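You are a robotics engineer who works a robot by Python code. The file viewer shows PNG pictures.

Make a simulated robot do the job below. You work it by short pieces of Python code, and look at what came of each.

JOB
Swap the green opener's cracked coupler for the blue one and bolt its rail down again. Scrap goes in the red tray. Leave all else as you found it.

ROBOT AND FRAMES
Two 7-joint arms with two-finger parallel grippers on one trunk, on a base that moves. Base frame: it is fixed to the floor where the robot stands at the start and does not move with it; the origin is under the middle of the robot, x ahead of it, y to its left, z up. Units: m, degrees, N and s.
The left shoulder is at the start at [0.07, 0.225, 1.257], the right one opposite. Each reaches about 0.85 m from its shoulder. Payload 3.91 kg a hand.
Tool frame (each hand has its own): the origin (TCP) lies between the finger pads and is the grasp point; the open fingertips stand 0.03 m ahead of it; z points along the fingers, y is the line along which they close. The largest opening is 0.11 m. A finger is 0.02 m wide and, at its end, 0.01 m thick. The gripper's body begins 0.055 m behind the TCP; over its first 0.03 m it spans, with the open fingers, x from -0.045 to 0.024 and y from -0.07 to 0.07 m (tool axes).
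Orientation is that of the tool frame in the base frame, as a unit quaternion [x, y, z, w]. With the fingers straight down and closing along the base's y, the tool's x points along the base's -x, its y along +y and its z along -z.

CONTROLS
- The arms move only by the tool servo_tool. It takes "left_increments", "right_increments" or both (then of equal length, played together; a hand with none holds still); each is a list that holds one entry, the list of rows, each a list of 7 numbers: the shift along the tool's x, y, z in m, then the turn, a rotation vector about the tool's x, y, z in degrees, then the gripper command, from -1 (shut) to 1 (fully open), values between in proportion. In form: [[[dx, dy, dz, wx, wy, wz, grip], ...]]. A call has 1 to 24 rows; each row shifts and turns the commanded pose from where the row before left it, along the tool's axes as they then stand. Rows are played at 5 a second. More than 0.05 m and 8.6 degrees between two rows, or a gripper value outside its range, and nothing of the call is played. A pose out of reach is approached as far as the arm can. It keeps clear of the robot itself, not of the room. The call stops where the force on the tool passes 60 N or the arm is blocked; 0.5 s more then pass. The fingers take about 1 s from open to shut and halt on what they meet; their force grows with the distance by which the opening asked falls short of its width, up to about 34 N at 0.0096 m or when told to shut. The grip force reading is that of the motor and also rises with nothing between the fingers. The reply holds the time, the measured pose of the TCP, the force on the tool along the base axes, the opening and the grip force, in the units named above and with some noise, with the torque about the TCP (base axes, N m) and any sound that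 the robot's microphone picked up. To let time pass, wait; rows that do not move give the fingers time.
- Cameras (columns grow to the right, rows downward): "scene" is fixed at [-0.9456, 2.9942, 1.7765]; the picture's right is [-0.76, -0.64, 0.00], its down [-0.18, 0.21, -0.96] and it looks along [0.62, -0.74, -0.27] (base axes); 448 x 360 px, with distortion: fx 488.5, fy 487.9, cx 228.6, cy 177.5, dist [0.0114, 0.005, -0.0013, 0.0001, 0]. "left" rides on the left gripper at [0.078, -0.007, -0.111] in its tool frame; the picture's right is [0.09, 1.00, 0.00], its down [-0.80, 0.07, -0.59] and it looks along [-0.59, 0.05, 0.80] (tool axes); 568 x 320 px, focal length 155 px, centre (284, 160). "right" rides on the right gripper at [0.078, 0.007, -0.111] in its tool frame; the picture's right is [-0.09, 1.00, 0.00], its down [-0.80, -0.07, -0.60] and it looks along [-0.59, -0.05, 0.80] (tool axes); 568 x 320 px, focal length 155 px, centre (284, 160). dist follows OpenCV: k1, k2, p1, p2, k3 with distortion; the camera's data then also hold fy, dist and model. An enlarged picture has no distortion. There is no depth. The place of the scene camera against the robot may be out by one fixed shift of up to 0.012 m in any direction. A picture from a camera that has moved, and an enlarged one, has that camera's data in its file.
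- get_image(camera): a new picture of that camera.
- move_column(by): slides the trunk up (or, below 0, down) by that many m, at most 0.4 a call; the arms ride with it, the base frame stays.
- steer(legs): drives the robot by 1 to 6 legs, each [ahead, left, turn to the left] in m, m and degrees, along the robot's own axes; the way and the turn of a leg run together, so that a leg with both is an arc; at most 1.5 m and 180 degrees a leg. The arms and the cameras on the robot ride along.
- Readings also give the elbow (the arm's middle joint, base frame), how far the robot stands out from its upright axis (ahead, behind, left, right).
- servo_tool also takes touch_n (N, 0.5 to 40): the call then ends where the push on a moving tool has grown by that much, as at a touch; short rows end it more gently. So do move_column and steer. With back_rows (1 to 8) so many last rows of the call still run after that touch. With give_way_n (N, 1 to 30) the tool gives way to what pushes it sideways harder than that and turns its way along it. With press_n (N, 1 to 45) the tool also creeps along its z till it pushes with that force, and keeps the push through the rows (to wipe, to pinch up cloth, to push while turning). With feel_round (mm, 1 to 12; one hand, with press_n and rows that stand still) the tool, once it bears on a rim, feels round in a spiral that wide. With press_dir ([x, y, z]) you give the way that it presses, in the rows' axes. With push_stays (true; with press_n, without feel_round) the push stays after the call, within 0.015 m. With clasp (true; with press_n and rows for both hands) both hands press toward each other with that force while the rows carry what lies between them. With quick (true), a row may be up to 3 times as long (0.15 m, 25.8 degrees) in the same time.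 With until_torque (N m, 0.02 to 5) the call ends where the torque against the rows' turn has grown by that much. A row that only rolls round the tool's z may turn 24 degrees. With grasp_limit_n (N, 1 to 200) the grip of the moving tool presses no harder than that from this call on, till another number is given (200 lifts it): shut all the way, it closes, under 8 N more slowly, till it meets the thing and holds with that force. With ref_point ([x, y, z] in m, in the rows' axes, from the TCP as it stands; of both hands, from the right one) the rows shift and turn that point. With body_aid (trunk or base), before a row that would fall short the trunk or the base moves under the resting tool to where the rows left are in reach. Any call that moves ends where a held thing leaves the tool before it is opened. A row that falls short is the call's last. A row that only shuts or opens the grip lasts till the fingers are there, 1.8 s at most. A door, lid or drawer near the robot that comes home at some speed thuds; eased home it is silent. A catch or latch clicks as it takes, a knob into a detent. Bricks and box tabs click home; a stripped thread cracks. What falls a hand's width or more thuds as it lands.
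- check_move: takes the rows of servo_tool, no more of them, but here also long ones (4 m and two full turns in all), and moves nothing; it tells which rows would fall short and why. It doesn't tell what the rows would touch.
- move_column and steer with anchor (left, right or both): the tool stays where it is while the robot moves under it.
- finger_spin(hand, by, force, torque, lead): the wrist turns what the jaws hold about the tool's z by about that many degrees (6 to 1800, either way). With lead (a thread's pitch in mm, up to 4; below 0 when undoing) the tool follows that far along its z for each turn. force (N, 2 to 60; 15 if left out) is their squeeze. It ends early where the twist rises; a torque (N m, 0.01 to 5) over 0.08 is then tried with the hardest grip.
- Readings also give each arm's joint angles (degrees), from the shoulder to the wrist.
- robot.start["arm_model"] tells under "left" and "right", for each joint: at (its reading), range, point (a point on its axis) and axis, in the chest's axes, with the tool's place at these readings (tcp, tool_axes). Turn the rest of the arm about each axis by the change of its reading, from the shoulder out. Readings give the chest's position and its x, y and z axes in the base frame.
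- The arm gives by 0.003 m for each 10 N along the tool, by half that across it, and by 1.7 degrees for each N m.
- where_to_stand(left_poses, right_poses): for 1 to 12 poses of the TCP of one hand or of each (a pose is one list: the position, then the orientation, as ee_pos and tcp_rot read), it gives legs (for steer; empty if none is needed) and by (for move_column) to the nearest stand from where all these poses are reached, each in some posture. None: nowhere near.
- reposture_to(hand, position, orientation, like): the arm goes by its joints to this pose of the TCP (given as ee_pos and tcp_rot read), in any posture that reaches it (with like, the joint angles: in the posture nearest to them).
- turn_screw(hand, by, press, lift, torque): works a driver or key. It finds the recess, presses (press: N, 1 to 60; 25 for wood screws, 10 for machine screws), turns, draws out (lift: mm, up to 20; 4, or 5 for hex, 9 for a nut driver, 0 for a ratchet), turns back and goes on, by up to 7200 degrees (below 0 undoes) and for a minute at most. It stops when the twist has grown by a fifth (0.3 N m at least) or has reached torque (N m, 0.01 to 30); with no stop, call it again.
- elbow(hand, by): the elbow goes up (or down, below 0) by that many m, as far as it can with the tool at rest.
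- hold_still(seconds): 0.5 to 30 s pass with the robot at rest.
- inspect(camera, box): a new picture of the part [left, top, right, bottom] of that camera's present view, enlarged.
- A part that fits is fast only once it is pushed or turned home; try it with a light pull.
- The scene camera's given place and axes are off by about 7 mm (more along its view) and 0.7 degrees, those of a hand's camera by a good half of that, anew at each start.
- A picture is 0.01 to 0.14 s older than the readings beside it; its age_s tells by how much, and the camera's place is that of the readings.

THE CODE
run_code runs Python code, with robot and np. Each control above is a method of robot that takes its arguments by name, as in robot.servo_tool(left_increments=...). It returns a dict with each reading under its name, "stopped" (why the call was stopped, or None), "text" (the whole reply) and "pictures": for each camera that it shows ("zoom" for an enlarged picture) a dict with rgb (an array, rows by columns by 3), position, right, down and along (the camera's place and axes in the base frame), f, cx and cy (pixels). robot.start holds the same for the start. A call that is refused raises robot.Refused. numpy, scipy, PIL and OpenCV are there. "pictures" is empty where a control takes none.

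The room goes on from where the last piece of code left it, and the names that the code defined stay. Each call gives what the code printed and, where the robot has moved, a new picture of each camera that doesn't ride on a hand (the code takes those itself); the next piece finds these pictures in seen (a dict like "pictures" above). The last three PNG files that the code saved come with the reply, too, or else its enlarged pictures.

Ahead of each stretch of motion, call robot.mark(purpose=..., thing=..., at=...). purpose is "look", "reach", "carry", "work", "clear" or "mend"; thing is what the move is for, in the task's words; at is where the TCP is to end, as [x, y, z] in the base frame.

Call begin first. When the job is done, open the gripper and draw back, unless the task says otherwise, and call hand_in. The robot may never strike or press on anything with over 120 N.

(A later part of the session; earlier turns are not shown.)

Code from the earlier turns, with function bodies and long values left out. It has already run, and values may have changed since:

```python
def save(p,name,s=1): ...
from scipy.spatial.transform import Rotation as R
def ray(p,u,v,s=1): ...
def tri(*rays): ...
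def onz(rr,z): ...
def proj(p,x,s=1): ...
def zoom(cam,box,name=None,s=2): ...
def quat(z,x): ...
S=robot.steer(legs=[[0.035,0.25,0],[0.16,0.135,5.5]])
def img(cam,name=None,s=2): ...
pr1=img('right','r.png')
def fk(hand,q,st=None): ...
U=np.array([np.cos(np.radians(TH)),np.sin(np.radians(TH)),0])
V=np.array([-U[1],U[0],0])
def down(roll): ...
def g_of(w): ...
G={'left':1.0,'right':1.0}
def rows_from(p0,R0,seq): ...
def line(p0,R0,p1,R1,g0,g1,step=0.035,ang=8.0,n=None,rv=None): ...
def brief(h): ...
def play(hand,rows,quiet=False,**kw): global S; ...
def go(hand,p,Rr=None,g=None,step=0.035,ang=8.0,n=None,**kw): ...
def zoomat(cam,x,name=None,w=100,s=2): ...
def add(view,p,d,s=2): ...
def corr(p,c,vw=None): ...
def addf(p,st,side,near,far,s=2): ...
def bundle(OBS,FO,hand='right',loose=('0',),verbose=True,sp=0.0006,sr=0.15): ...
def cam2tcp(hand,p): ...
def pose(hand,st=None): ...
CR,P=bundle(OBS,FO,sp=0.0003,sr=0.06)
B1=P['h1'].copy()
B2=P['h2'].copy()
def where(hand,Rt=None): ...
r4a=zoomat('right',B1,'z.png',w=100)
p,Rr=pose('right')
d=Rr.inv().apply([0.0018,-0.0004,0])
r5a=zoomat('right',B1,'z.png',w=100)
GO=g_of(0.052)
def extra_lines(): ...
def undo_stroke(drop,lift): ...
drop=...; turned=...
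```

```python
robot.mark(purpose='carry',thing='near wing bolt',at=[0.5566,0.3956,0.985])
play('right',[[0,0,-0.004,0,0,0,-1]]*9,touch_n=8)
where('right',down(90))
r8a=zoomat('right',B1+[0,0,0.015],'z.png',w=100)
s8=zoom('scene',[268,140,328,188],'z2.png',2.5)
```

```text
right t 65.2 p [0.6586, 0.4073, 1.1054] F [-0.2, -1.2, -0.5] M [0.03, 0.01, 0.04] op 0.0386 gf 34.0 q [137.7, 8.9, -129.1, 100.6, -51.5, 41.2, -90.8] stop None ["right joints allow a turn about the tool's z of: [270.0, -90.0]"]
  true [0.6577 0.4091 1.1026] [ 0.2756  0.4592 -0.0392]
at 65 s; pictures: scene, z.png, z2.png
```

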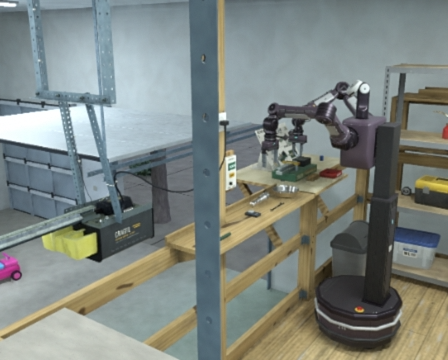

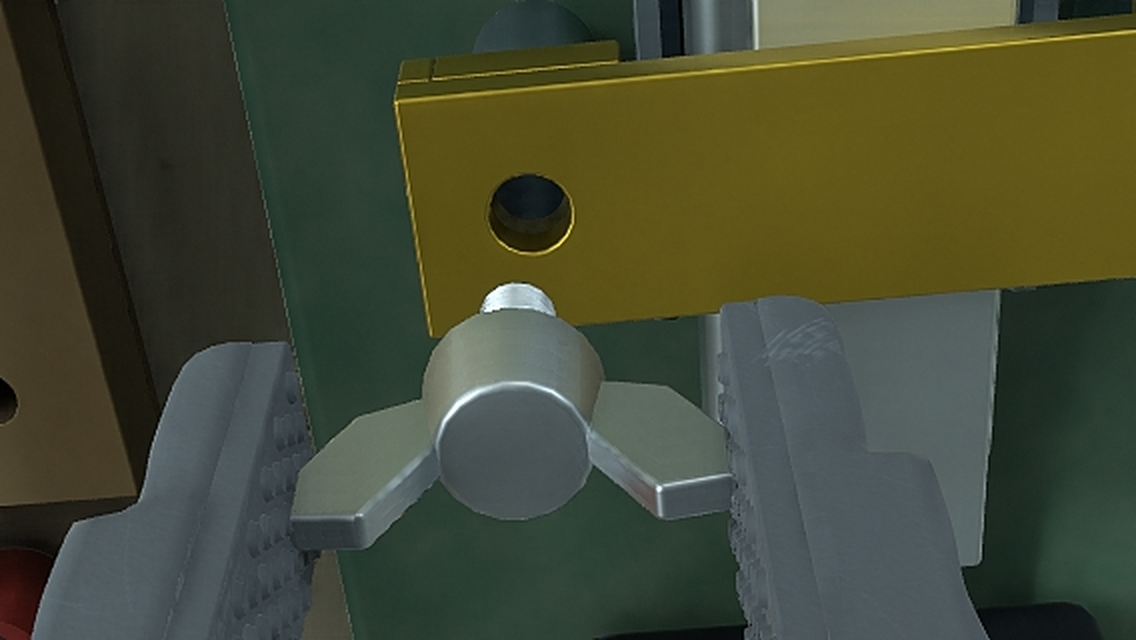

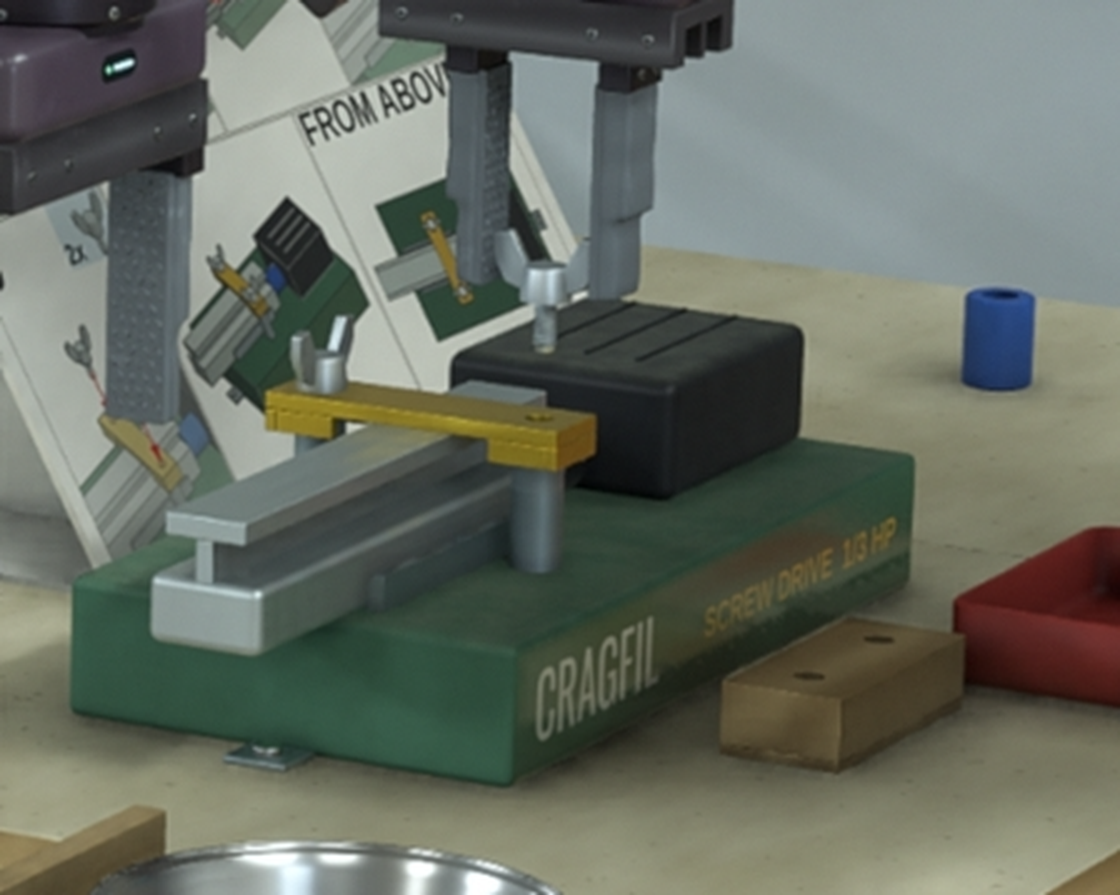

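```python
def intool(hand,p,uv,zt,s=2,c=None):
    c=CR if c is None else c
    pp,RR=cam2tcp(hand,p); o,d=ray(corr(p,c),*uv,s); o=RR.inv().apply(o-pp); d=RR.inv().apply(d)
    return o+d*(zt-o[2])/d[2]
print(intool('right',r8a,(515,450),0.0235), 'tip front edge',intool('right',r8a,(517,283),0.0545))
print('bar hole',onz(ray(corr(r8a,CR),530,214,2),1.024),onz(ray(corr(r8a,CR),486,216,2),1.024))
def bez(pts,n,ease=True):
    pts=[np.array(p,float) for p in pts]; ts=np.linspace(0,1,400); C=[]
    for t in ts:
        q=pts
        while len(q)>1: q=[a*(1-t)+b*t for a,b in zip(q[:-1],q[1:])]
        C.append(q[0])
    C=np.array(C); L=np.r_[0,np.cumsum(np.linalg.norm(np.diff(C,axis=0),axis=1))]
    s=np.arange(1,n+1)/n
    if ease: s=0.5*s+0.5*(3*s**2-2*s**3)
    return [np.array([np.interp(x*L[-1],L,C[:,i]) for i in range(3)]) for x in s]
def curve_rows(hand,pts,R1=None,g=None,n=10,rv=None,start=None,rspan=(0,1),gspan=(0,1)):
    p0,R0=start or pose(hand); R1=R0 if R1 is None else R1; g0=G[hand]; g=g0 if g is None else g
    rv=(R0.inv()*R1).as_rotvec(degrees=True) if rv is None else np.array(rv)
    Pp=bez([p0]+list(pts),n)
    fr=lambda k,sp: float(np.clip(((k+1)/n-sp[0])/(sp[1]-sp[0]),0,1))
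    return rows_from(p0,R0,[(p,R0*R.from_rotvec(rv*fr(k,rspan),degrees=True),g0+(g-g0)*fr(k,gspan)) for k,p in enumerate(Pp)])
HL=P['hL'].copy();HR=P['hR'].copy()
play('right',curve_rows('right',[[HL[0],HL[1],1.105],[HL[0],HL[1],1.010]],down(90),n=8))
where('right',down(90))
r9a=zoomat('right',HL+[0,0,0.015],'z.png',w=95)
print(proj(corr(r9a,CR),HL,2))
```

```text
[-0.      0.0002  0.0235] tip front edge [0.0018 0.0001 0.0545]
bar hole [0.6582 0.4086 1.024 ] [0.6531 0.4083 1.024 ]
right t 67.2 p [0.5585, 0.3932, 1.0109] F [-0.5, -1.0, -0.5] M [0.02, 0.01, -0.01] op 0.0386 gf 34.2 q [129.9, 11.9, -125.8, 121.2, -48.7, 21.1, -75.8] stop None ["right joints allow a turn about the tool's z of: [250.0, -110.0]"]
  true [0.5568 0.3949 1.01  ] [-0.228   0.0264  0.0712]
[532.0449 252.5602]
at 67 s; pictures: scene, z.png
```

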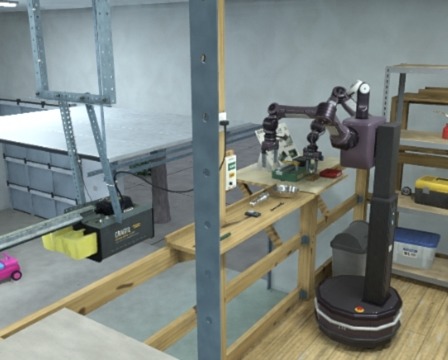

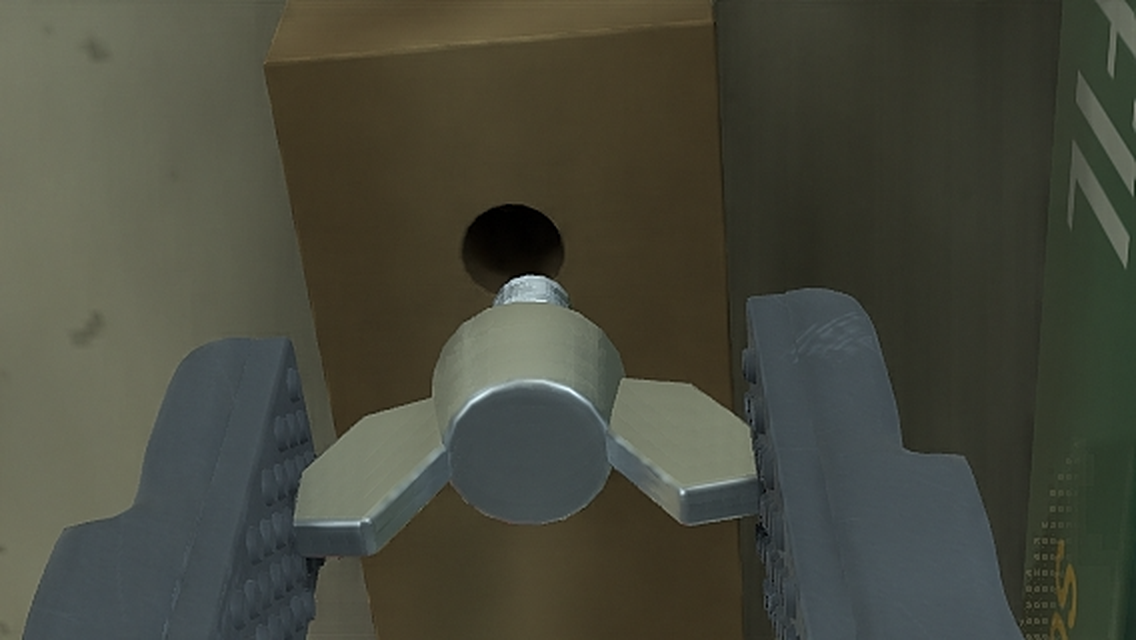

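```python
h=intool('right',r9a,(513,250),0.0616);print(h)
dx,dy=h[0]-0.0,h[1]-0.0002
play('right',[[dx,dy,0.002,0,0,0,-1],[0,0,0.002,0,0,0,-1]]+[[0,0,0.003,0,0,0,-1]]*6+[[0,0,0.0015,0,0,0,-1]]*4,touch_n=3)
where('right',down(90))
r10a=zoomat('right',HL+[0,0,0.01],'z.png',w=95)
s10=zoom('scene',[280,150,340,198],'z2.png',2.5)
```

```text
[ 0.0014 -0.002   0.0616]
right t 70.1 p [0.5545, 0.3949, 0.9851] F [-0.2, -0.2, 0.3] M [-0.01, 0.02, 0.0] op 0.0386 gf 33.7 q [127.2, 9.7, -127.9, 120.6, -46.7, 17.7, -75.1] stop stopped in row 12 (right hand): the force on the tool changed by as much as was asked; the commanded pose now lies on the row's line, as far along as the tool got ["right joints allow a turn about the tool's z of: [250.0, -110.0]", "stopped in row 12 (right hand): the force on the tool changed by as much as was asked; the commanded pose now lies on the row's line, as far along as the tool got"]
  true [0.5553 0.3968 0.9841] [-0.1646  0.0738  0.0519]
at 70 s; pictures: scene, z.png, z2.png
```

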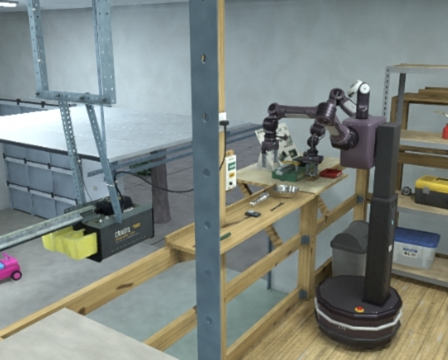

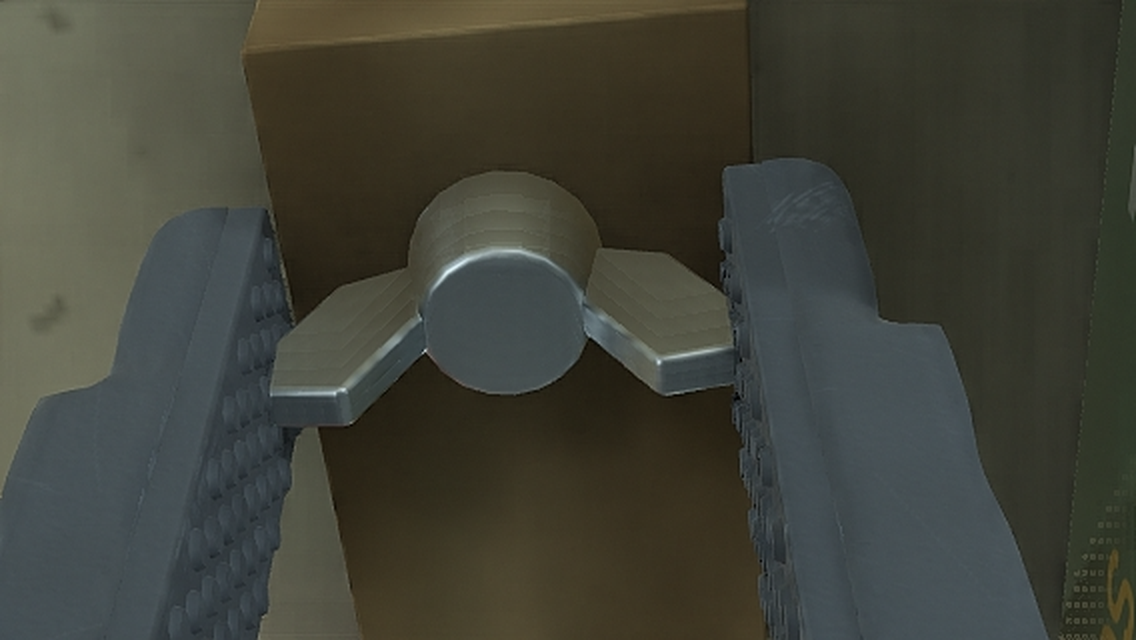

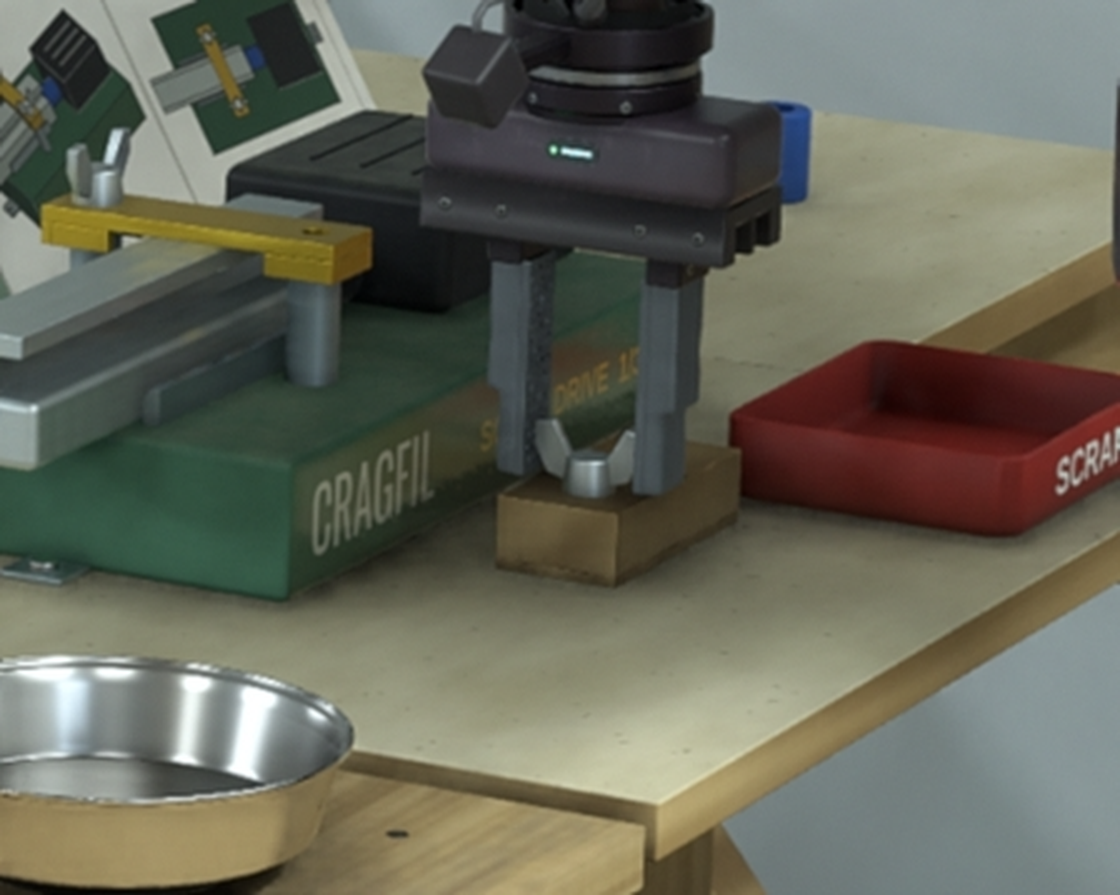

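```python
PARK1=pose('right')[0]
robot.mark(purpose='clear',thing='near wing bolt',at=[0.555,0.397,1.02])
play('right',[[0,0,0,0,0,0,GO]],quiet=True)
robot.mark(purpose='reach',thing='far wing bolt',at=[B2[0],B2[1],1.059])
rows=curve_rows('right',[[PARK1[0],PARK1[1],1.09],[PARK1[0],PARK1[1],1.13],[B2[0]-0.02,B2[1],1.125],[B2[0],B2[1],1.086]],down(180),n=15,rspan=(0.2,1))
print(robot.check_move(right_increments=[rows])['text'])
play('right',rows)
where('right',down(180))
r11a=zoomat('right',B2,'z.png',w=100)
print(proj(corr(r11a,CR),B2,2))
r11=img('right','r.png')
```

```text
every row is in reach
right t 74.5 p [0.7426, 0.4138, 1.0851] F [-0.2, -0.5, 0.5] M [0.04, 0.06, 0.02] op 0.0516 gf 0.1 q [121.8, 4.7, -123.8, 75.3, -68.3, 38.0, -21.3] stop None ["right joints allow a turn about the tool's z of: [200.0, -170.0]"]
  true [0.7426 0.4151 1.0853] [-0.0528  0.027  -0.4585]
[525.5177 319.974 ]
at 74 s; pictures: scene, z.png, r.png
```

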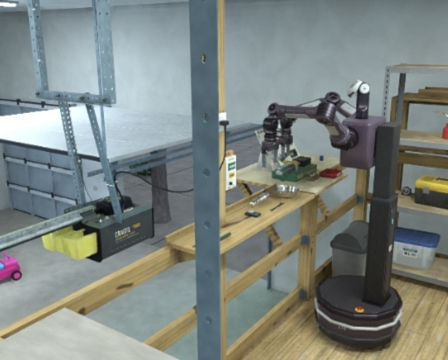

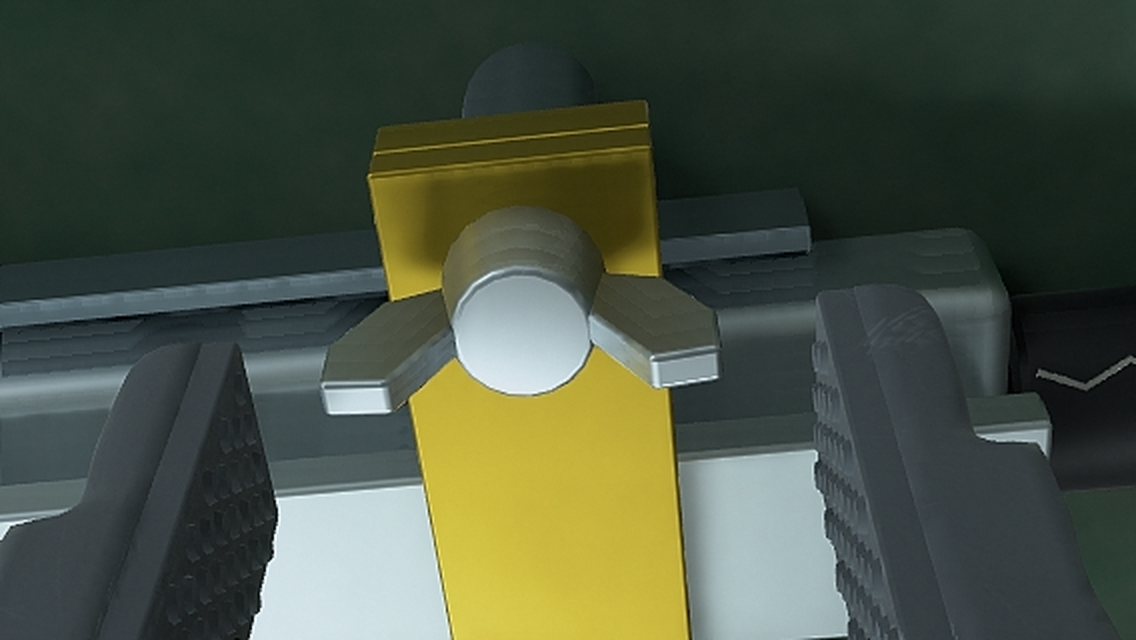

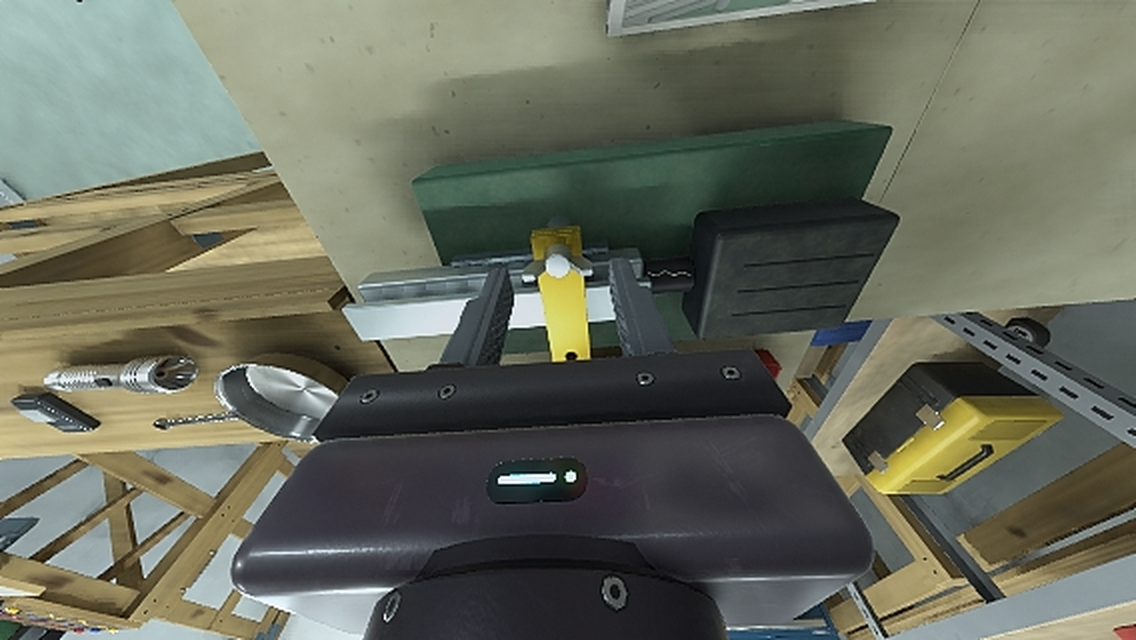

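```python
h=intool('right',r11a,(522,335),0.0496);print(h)
add('11',r11a,dict(h2=(522,335),bC=(369,177),bD=(652,147),w2p=(356,401),w2m=(686,370)))
play('right',[[h[0]/2,(h[1]-0.0002)/2,0.009,0,0,-0.2,GO]]*2+[[0,0,0.0085,0,0,0,GO],[0,0,0,0,0,0,GO],[0,0,0,0,0,0,-1]])
where('right',down(180))
assert abs(S['right_opening']-0.0386)<0.002
robot.mark(purpose='work',thing='far wing bolt',at=[B2[0],B2[1],1.066])
play('right',[[0,0,-0.00005,0,0,-15,-1]]*6,until_torque=1.5)
where('right',down(90))
r12a=zoomat('right',B2,'z.png',w=100)
```

```text
[-0.0022 -0.002   0.0496]
right t 76.5 p [0.7392, 0.4171, 1.0592] F [1.8, -2.9, 0.2] M [0.03, 0.03, 0.04] op 0.0388 gf 33.7 q [119.7, 4.3, -125.0, 76.7, -65.2, 35.7, -19.4] stop None ["right joints allow a turn about the tool's z of: [200.0, -170.0]"]
  true [0.7411 0.417  1.058 ] [-0.3295 -0.2805  0.2363]
right t 78.1 p [0.7427, 0.416, 1.0593] F [4.2, -4.8, 0.3] M [-0.1, -0.19, -0.02] op 0.0388 gf 33.9 q [124.0, 2.5, -131.5, 79.1, -56.9, 40.0, -104.0] stop None ["right joints allow a turn about the tool's z of: [290.0, -80.0]"]
  true [0.7429 0.4152 1.0589] [-0.1608 -0.3111 -0.1952]
at 78 s; pictures: scene, z.png
```

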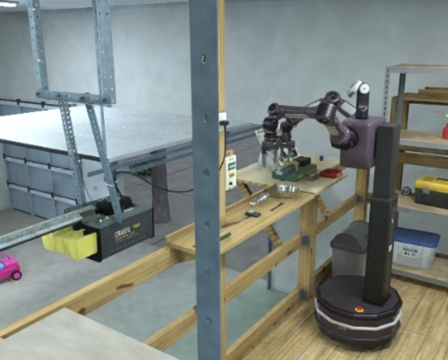

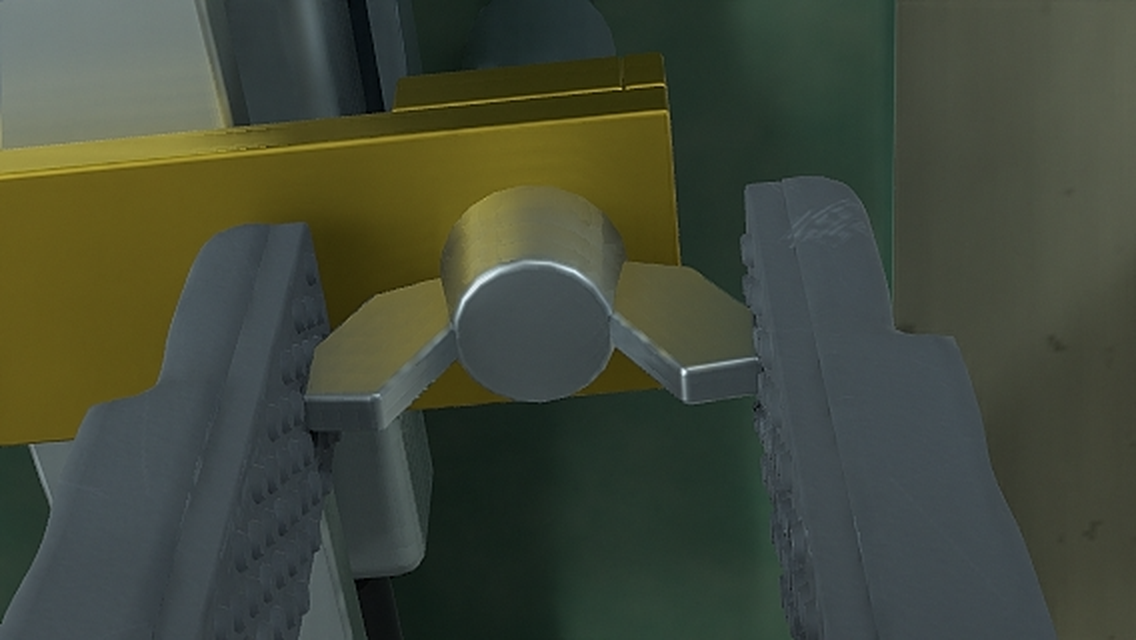

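```python
def undo_stroke(drop,lift,shift=(0,0,0)):
    d=pose('right')[1].inv().apply(shift)
    play('right',[[*d,0,0,0,GO]]+[[0,0,drop/8,0,0,22.5,GO]]*8+[[0,0,0,0,0,0,-1]] if False else [[0,0,0,0,0,0,GO],[d[0],d[1],drop/8,0,0,22.5,GO]]+[[0,0,drop/8,0,0,22.5,GO]]*7+[[0,0,0,0,0,0,-1]],quiet=True)
    f0=np.array(S['right_ft_force']); op=S['right_opening']; e=extra_lines()
    if abs(op-0.0386)>0.002 or S['stopped']: brief('right'); raise Exception('grip')
    play('right',[[0,0,-lift/8,0,0,-22.5,-1]]*8,quiet=True)
    print('t',S['time'],'F0',f0,'F',S['right_ft_force'],'M',S['right_moment'],'op',S['right_opening'],'p',pose('right')[0],S['stopped'],e,extra_lines())
    return np.array(S['right_ft_force']),f0
sh=np.array([0.0004,-0.0005,0])
for i in range(8):
    f,f0=undo_stroke(0,0.00065 if i<7 else 0.0026,sh)
    sh=np.r_[(f[:2]*0.00004),0]
    if S['stopped']: break
r13a=zoomat('right',B2,'z.png',w=130)
```

```text
t 84.5 F0 [4.1 0.1 0.6] F [5.3, 0.4, -0.2] M [0.02, 0.03, -0.04] op 0.0388 p [0.7421 0.4181 1.0609] None [] []
t 91.3 F0 [ 3.3  0.8 -0.3] F [0.6, 0.6, 2.2] M [0.05, -0.02, -0.05] op 0.0388 p [0.7419 0.4168 1.0609] None [] []
t 97.7 F0 [3.9 1.5 0.4] F [5.3, -1.5, 0.0] M [-0.05, -0.13, -0.05] op 0.0388 p [0.742  0.4163 1.062 ] None [] []
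t 104.1 F0 [3.3 1.5 1.5] F [2.7, 1.2, -1.1] M [0.03, -0.02, -0.06] op 0.0388 p [0.7416 0.4162 1.0642] None [] []
t 110.6 F0 [ 6.   1.9 -0.7] F [4.2, 1.6, 0.6] M [0.1, -0.03, -0.03] op 0.0388 p [0.7419 0.4171 1.0637] None [] []
t 116.5 F0 [3.3 1.3 1.3] F [5.5, 0.2, 1.9] M [0.02, 0.01, -0.04] op 0.0388 p [0.7419 0.4159 1.0669] None [] []
t 122.8 F0 [3.7 0.7 0.4] F [3.3, 1.0, 1.6] M [0.03, 0.04, -0.04] op 0.0388 p [0.7419 0.4163 1.0669] None [] []
t 129.0 F0 [3.  1.4 0.3] F [0.8, -0.1, 0.5] M [-0.07, -0.03, 0.01] op 0.0388 p [0.7405 0.4165 1.0691] None [] []
at 129 s; pictures: scene, z.png
```

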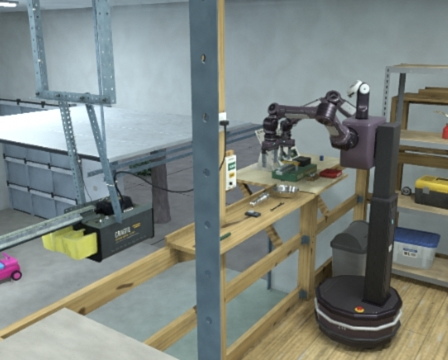

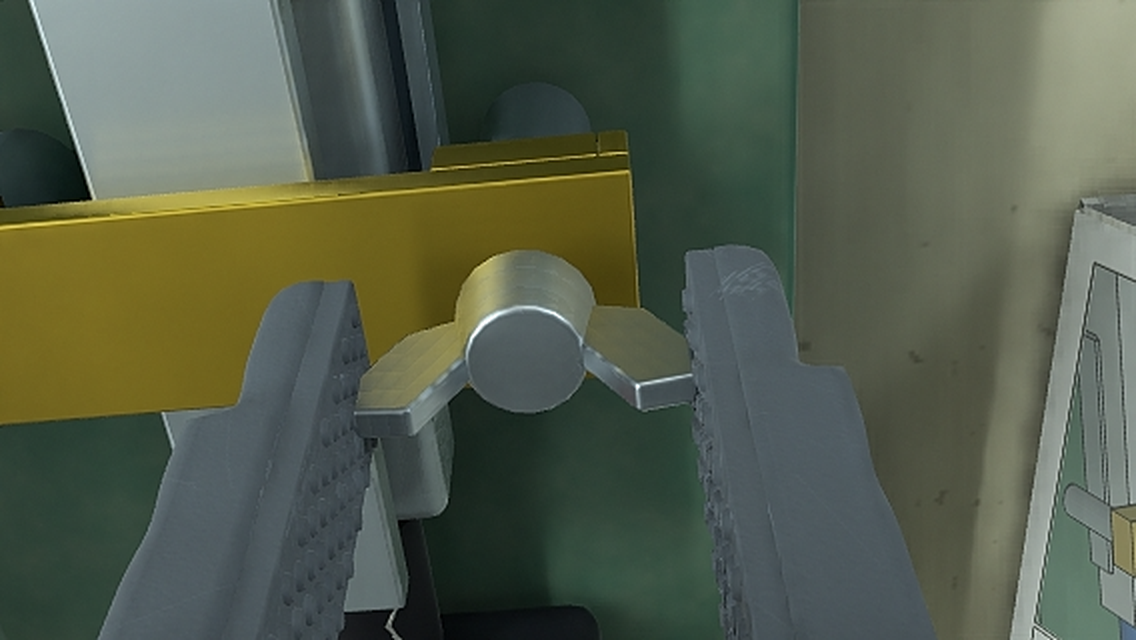

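```python
HR2=HR+(PARK1-HL)*[0.7,0.7,0]
robot.mark(purpose='carry',thing='far wing bolt',at=[HR2[0],HR2[1],0.986])
play('right',[[0,0.0003,-0.004,0,0,0,-1]]*2+[[0,0,-0.005,0,0,0,-1]]*3,touch_n=8)
where('right',down(90))
r14a=zoomat('right',B2+[-0.02,0,0.005],'z2.png',w=140)
assert not S['stopped'] and S['right_ft_force'][2]>-1.5
play('right',curve_rows('right',[[0.73,0.414,1.115],[HR2[0],HR2[1],1.115],[HR2[0],HR2[1],1.10],[HR2[0],HR2[1],1.012]],down(90),n=11))
where('right',down(90))
r15a=zoomat('right',HR2+[0,0,0.015],'z.png',w=95)
```

```text
right t 130.5 p [0.7427, 0.4166, 1.0919] F [-0.7, -0.6, -0.9] M [-0.01, 0.03, 0.0] op 0.0388 gf 33.7 q [126.9, 2.0, -130.7, 77.5, -59.7, 44.0, -106.6] stop None ["right joints allow a turn about the tool's z of: [290.0, -80.0]"]
  true [0.7415 0.4176 1.0911] [-0.1539 -0.0036  0.2596]
right t 133.1 p [0.5606, 0.3407, 1.0147] F [0.5, -0.5, -0.5] M [0.02, -0.04, 0.0] op 0.0388 gf 34.2 q [127.8, 24.7, -124.5, 126.6, -56.9, 17.7, -83.9] stop None ["right joints allow a turn about the tool's z of: [260.0, -90.0]"]
  true [0.5599 0.3418 1.0134] [-0.2198  0.1113  0.2216]
at 133 s; pictures: scene, z2.png, z.png
```

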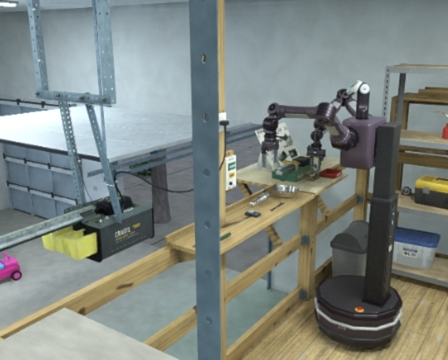

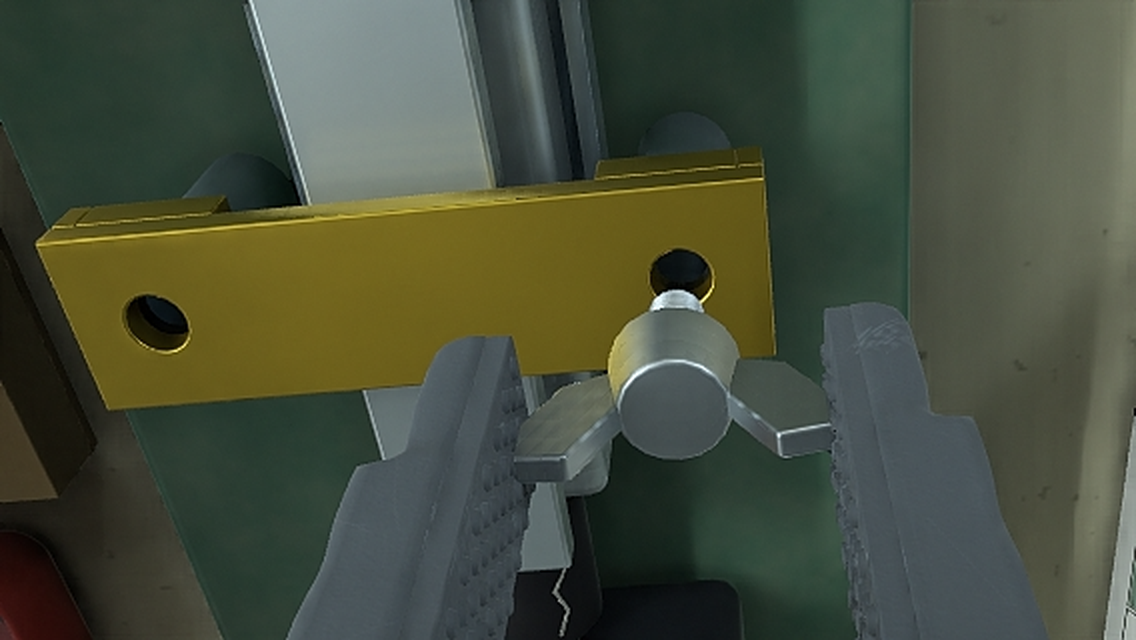

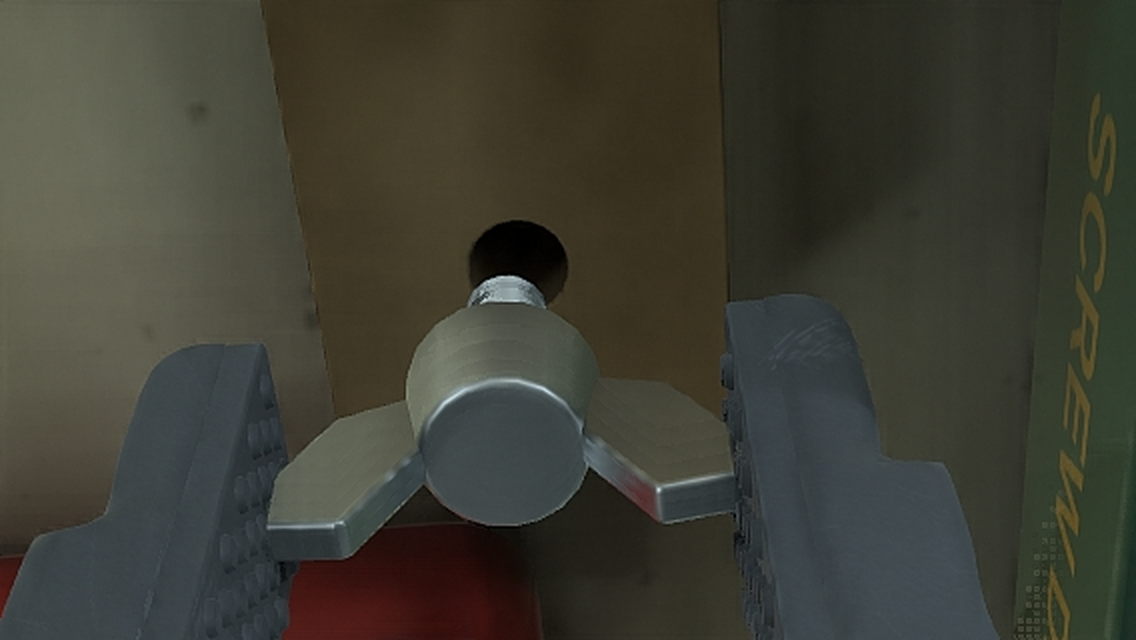

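```python
h=intool('right',r15a,(519,266),1.0134-0.9484);b=intool('right',r15a,(504,452),0.0252);print(h,b)
dx,dy=(h-b)[:2]
play('right',[[dx,dy,0.002,0,0,0,-1],[0,0,0.003,0,0,0,-1]]+[[0,0,0.003,0,0,0,-1]]*6+[[0,0,0.0015,0,0,0,-1]]*5,touch_n=3)
where('right',down(90))
r16a=zoomat('right',HR2+[0,0,0.01],'z.png',w=95)
r16=img('right','r.png')
print([onz(ray(corr(r14a,CR),*uv,2),1.024) for uv in [(157,323),(682,279),(37,245),(108,409),(764,179),(776,354)]])
```

```text
[-0.0016  0.0008  0.065 ] [-0.0004  0.      0.0252]
right t 136.1 p [0.5609, 0.3394, 0.9849] F [0.1, 0.1, -0.1] M [0.0, -0.01, 0.03] op 0.0388 gf 34.1 q [123.9, 23.7, -126.8, 125.5, -55.3, 13.3, -84.7] stop stopped in row 13 (right hand): the force on the tool changed by as much as was asked; the commanded pose now lies on the row's line, as far along as the tool got ["right joints allow a turn about the tool's z of: [260.0, -90.0]", "stopped in row 13 (right hand): the force on the tool changed by as much as was asked; the commanded pose now lies on the row's line, as far along as the tool got"]
  true [0.562  0.3394 0.986 ] [-0.2243  0.0815  0.2094]
[array([0.6586, 0.4071, 1.024 ]), array([0.7421, 0.4156, 1.024 ]), array([0.6436, 0.4201, 1.024 ]), array([0.6465, 0.3912, 1.024 ]), array([0.7542, 0.4318, 1.024 ]), array([0.7573, 0.4027, 1.024 ])]
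at 136 s; pictures: scene, z.png, r.png
```

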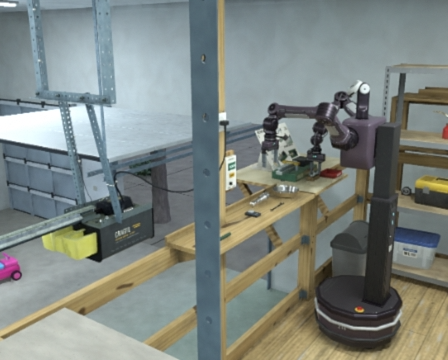

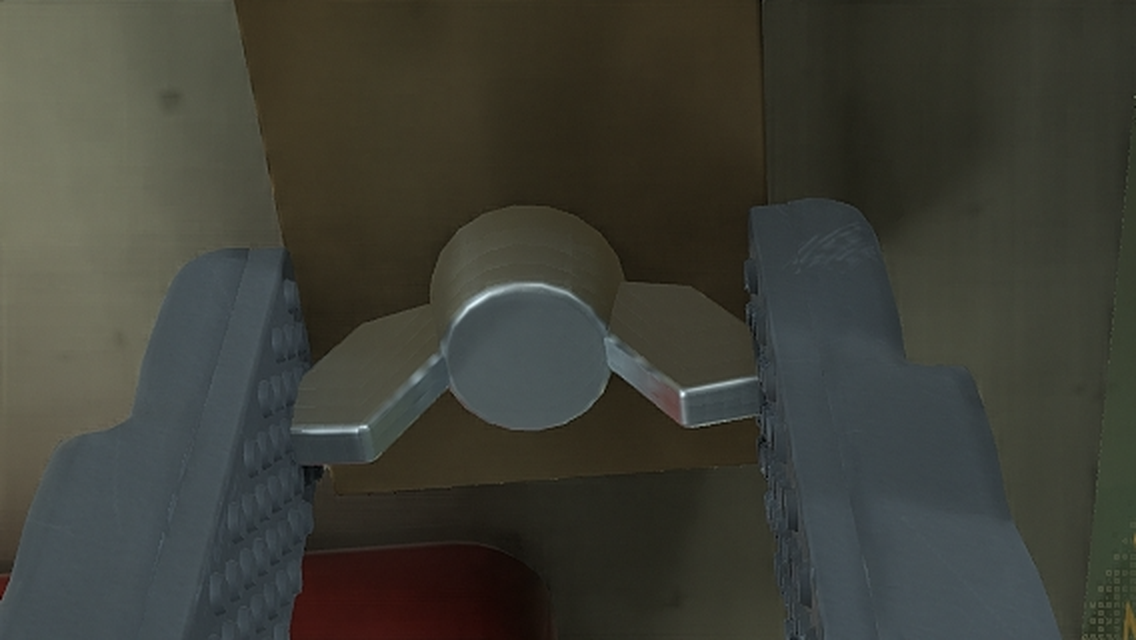

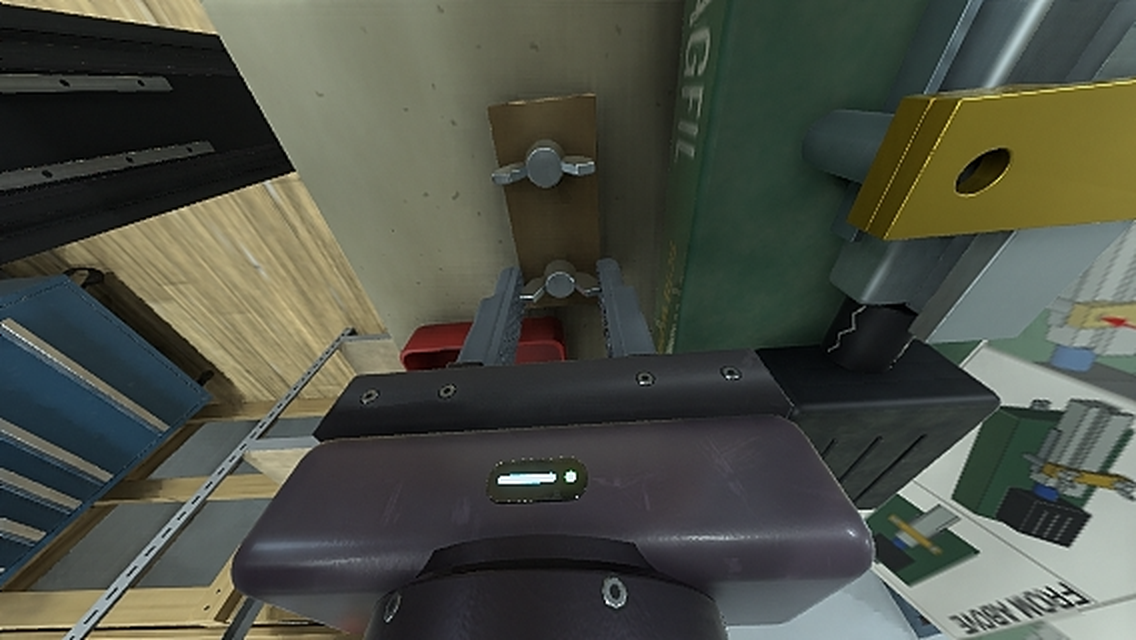

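```python
PARK2=pose('right')[0]
r16b=zoom('right',[390,130,490,186],'z2.png')
BC=(B1+B2)/2; BC[2]=0
BG=BC-0.030*U
robot.mark(purpose='clear',thing='far wing bolt',at=[PARK2[0],PARK2[1],1.02])
play('right',[[0,0,0,0,0,0,GO]],quiet=True)
robot.mark(purpose='reach',thing='yellow clamp bar',at=[BG[0],BG[1],1.042])
rows=curve_rows('right',[[PARK2[0],PARK2[1],1.07],[PARK2[0],PARK2[1],1.11],[BG[0],BG[1],1.11],[BG[0],BG[1],1.068]],down(180),g_of(0.046),n=14,rspan=(0.2,1))
play('right',rows)
where('right',down(180))
r17=img('right','r.png'); r17a=zoomat('right',BC-0.02*U+[0,0,1.024],'z.png',w=140)
print(BG,proj(corr(r17a,CR),[B1[0],B1[1],1.024],2))
```

```text
right t 140.3 p [0.6704, 0.4076, 1.0702] F [-0.8, 0.2, -0.6] M [-0.01, 0.01, 0.03] op 0.0459 gf 0.1 q [120.9, 13.9, -114.9, 94.7, -70.6, 28.2, -10.5] stop None ["right joints allow a turn about the tool's z of: [180.0, -180.0]"]
  true [0.6715 0.4068 1.0705] [ 0.0523 -0.1157 -0.6742]
[0.6702 0.4094 0.    ] [555.6364 460.2305]
at 140 s; pictures: scene, z2.png, r.png, z.png
```

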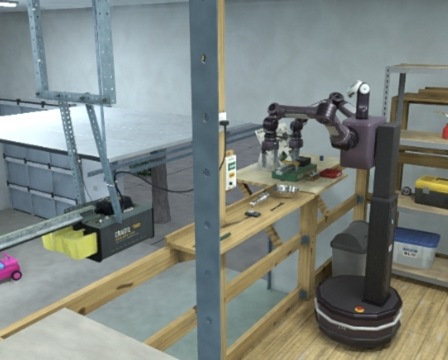

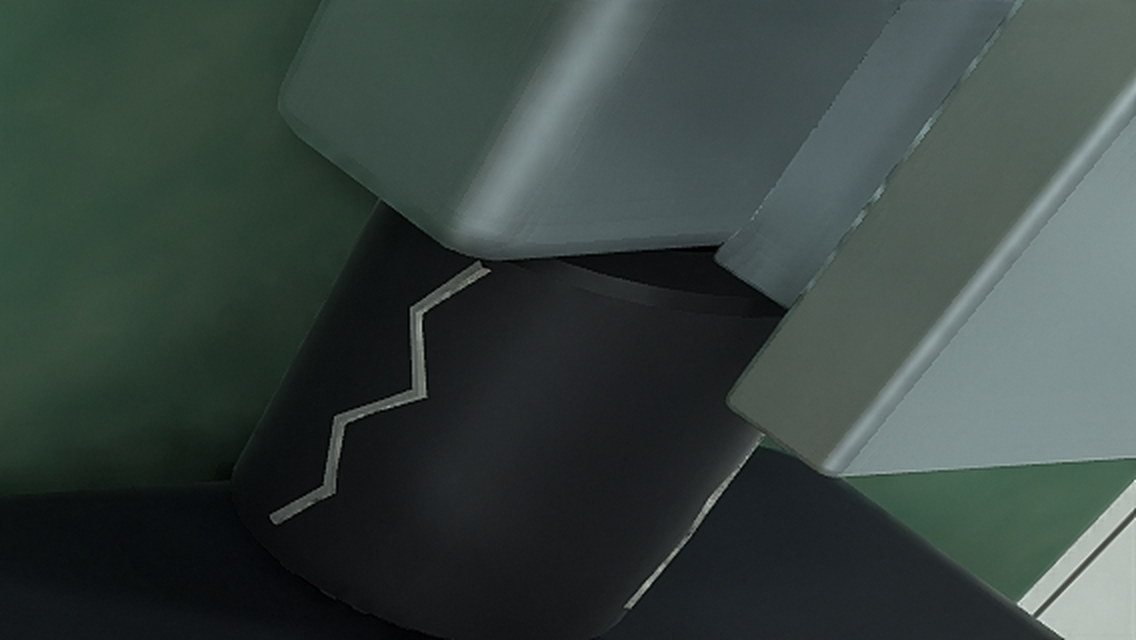

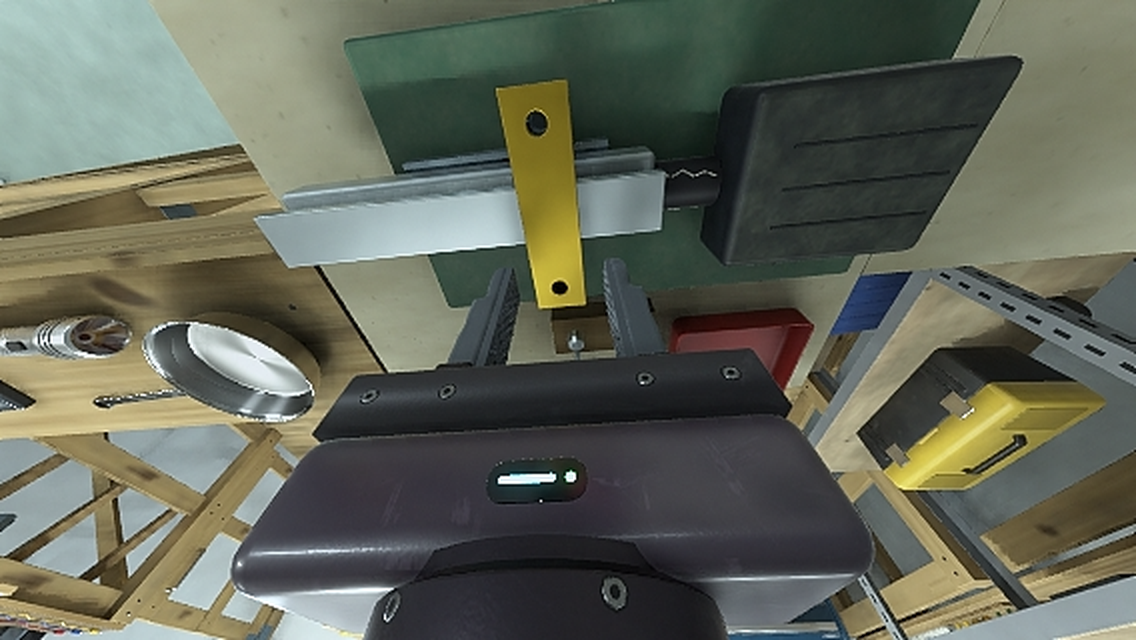

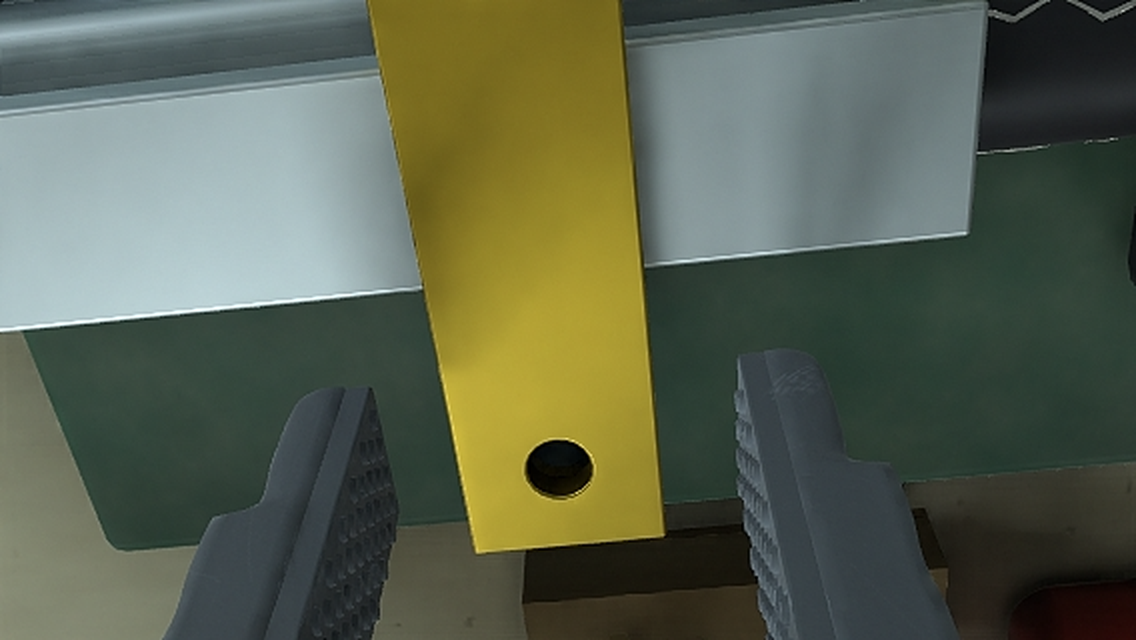

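```python
r17b=zoomat('right',[B2[0],B2[1],1.024],'z2.png',w=95)
zt=1.0705-1.024
h=intool('right',r17a,(559,468),zt); h2=intool('right',r17,(537,122),zt); ang=np.degrees(np.arctan2((h2-h)[1],(h2-h)[0])); print(h,h2,ang)
tg=h+(h2-h)/np.linalg.norm(h2-h)*0.012
c17=corr(r17,CR)
O=np.array([BC[0],BC[1],0])
def uv(x): x=np.array(x)-O; return np.round([x@U,x@V,x[2]],4)
print('rail top',[uv(onz(ray(c17,*q,2),1.018)) for q in [(254,217),(286,268),(665,171),(661,231)]])
print('green corner far left',uv(tri(ray(c17,345,41,2),ray(corr(r11,CR),413,181,2),ray(corr(pr1,CR),635,336,2))[0]))
print('green corner near left',uv(tri(ray(c17,447,306,2),ray(corr(pr1,CR),641,177,2))[0]))
print('motor',uv(tri(ray(c17,1022,59,2),ray(corr(r11,CR),899,216,2),ray(corr(pr1,CR),328,358,2))[0]))
play('right',[[tg[0]/2,tg[1]/2,0.010,0,0,ang/2,G['right']]]*2+[[0,0,0.0085,0,0,0,G['right']],[0,0,0,0,0,0,G['right']],[0,0,0,0,0,0,-1]])
BARP=where('right',down(180))
r18=img('right','r.png'); r18a=zoom('right',[222,40,322,96],'z.png'); r18b=zoom('right',[230,130,330,186])
```

```text
[-0.0146 -0.0022  0.0465] [ 0.0702 -0.0031  0.0465] -0.6401878239477163
rail top [array([0.0139, 0.1586, 1.018 ]), array([-0.0165,  0.1612,  1.018 ]), array([ 0.0142, -0.0596,  1.018 ]), array([-0.0166, -0.06  ,  1.018 ])]
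green corner far left [0.0824 0.0993 0.9668]
green corner near left [-0.0841  0.0994  0.9696]
motor [ 0.0418 -0.2076  1.0134]
right t 142.0 p [0.6677, 0.4099, 1.0426] F [-0.2, -0.5, 1.9] M [0.02, -0.03, -0.01] op 0.0293 gf 34.1 q [117.8, 13.5, -115.8, 95.4, -68.6, 24.8, -10.0] stop None ["right joints allow a turn about the tool's z of: [180.0, -180.0]"]
  true [0.6677 0.4086 1.0413] [-0.0119 -0.2805  0.3662]
at 142 s; pictures: scene, z2.png, r.png, z.png
```

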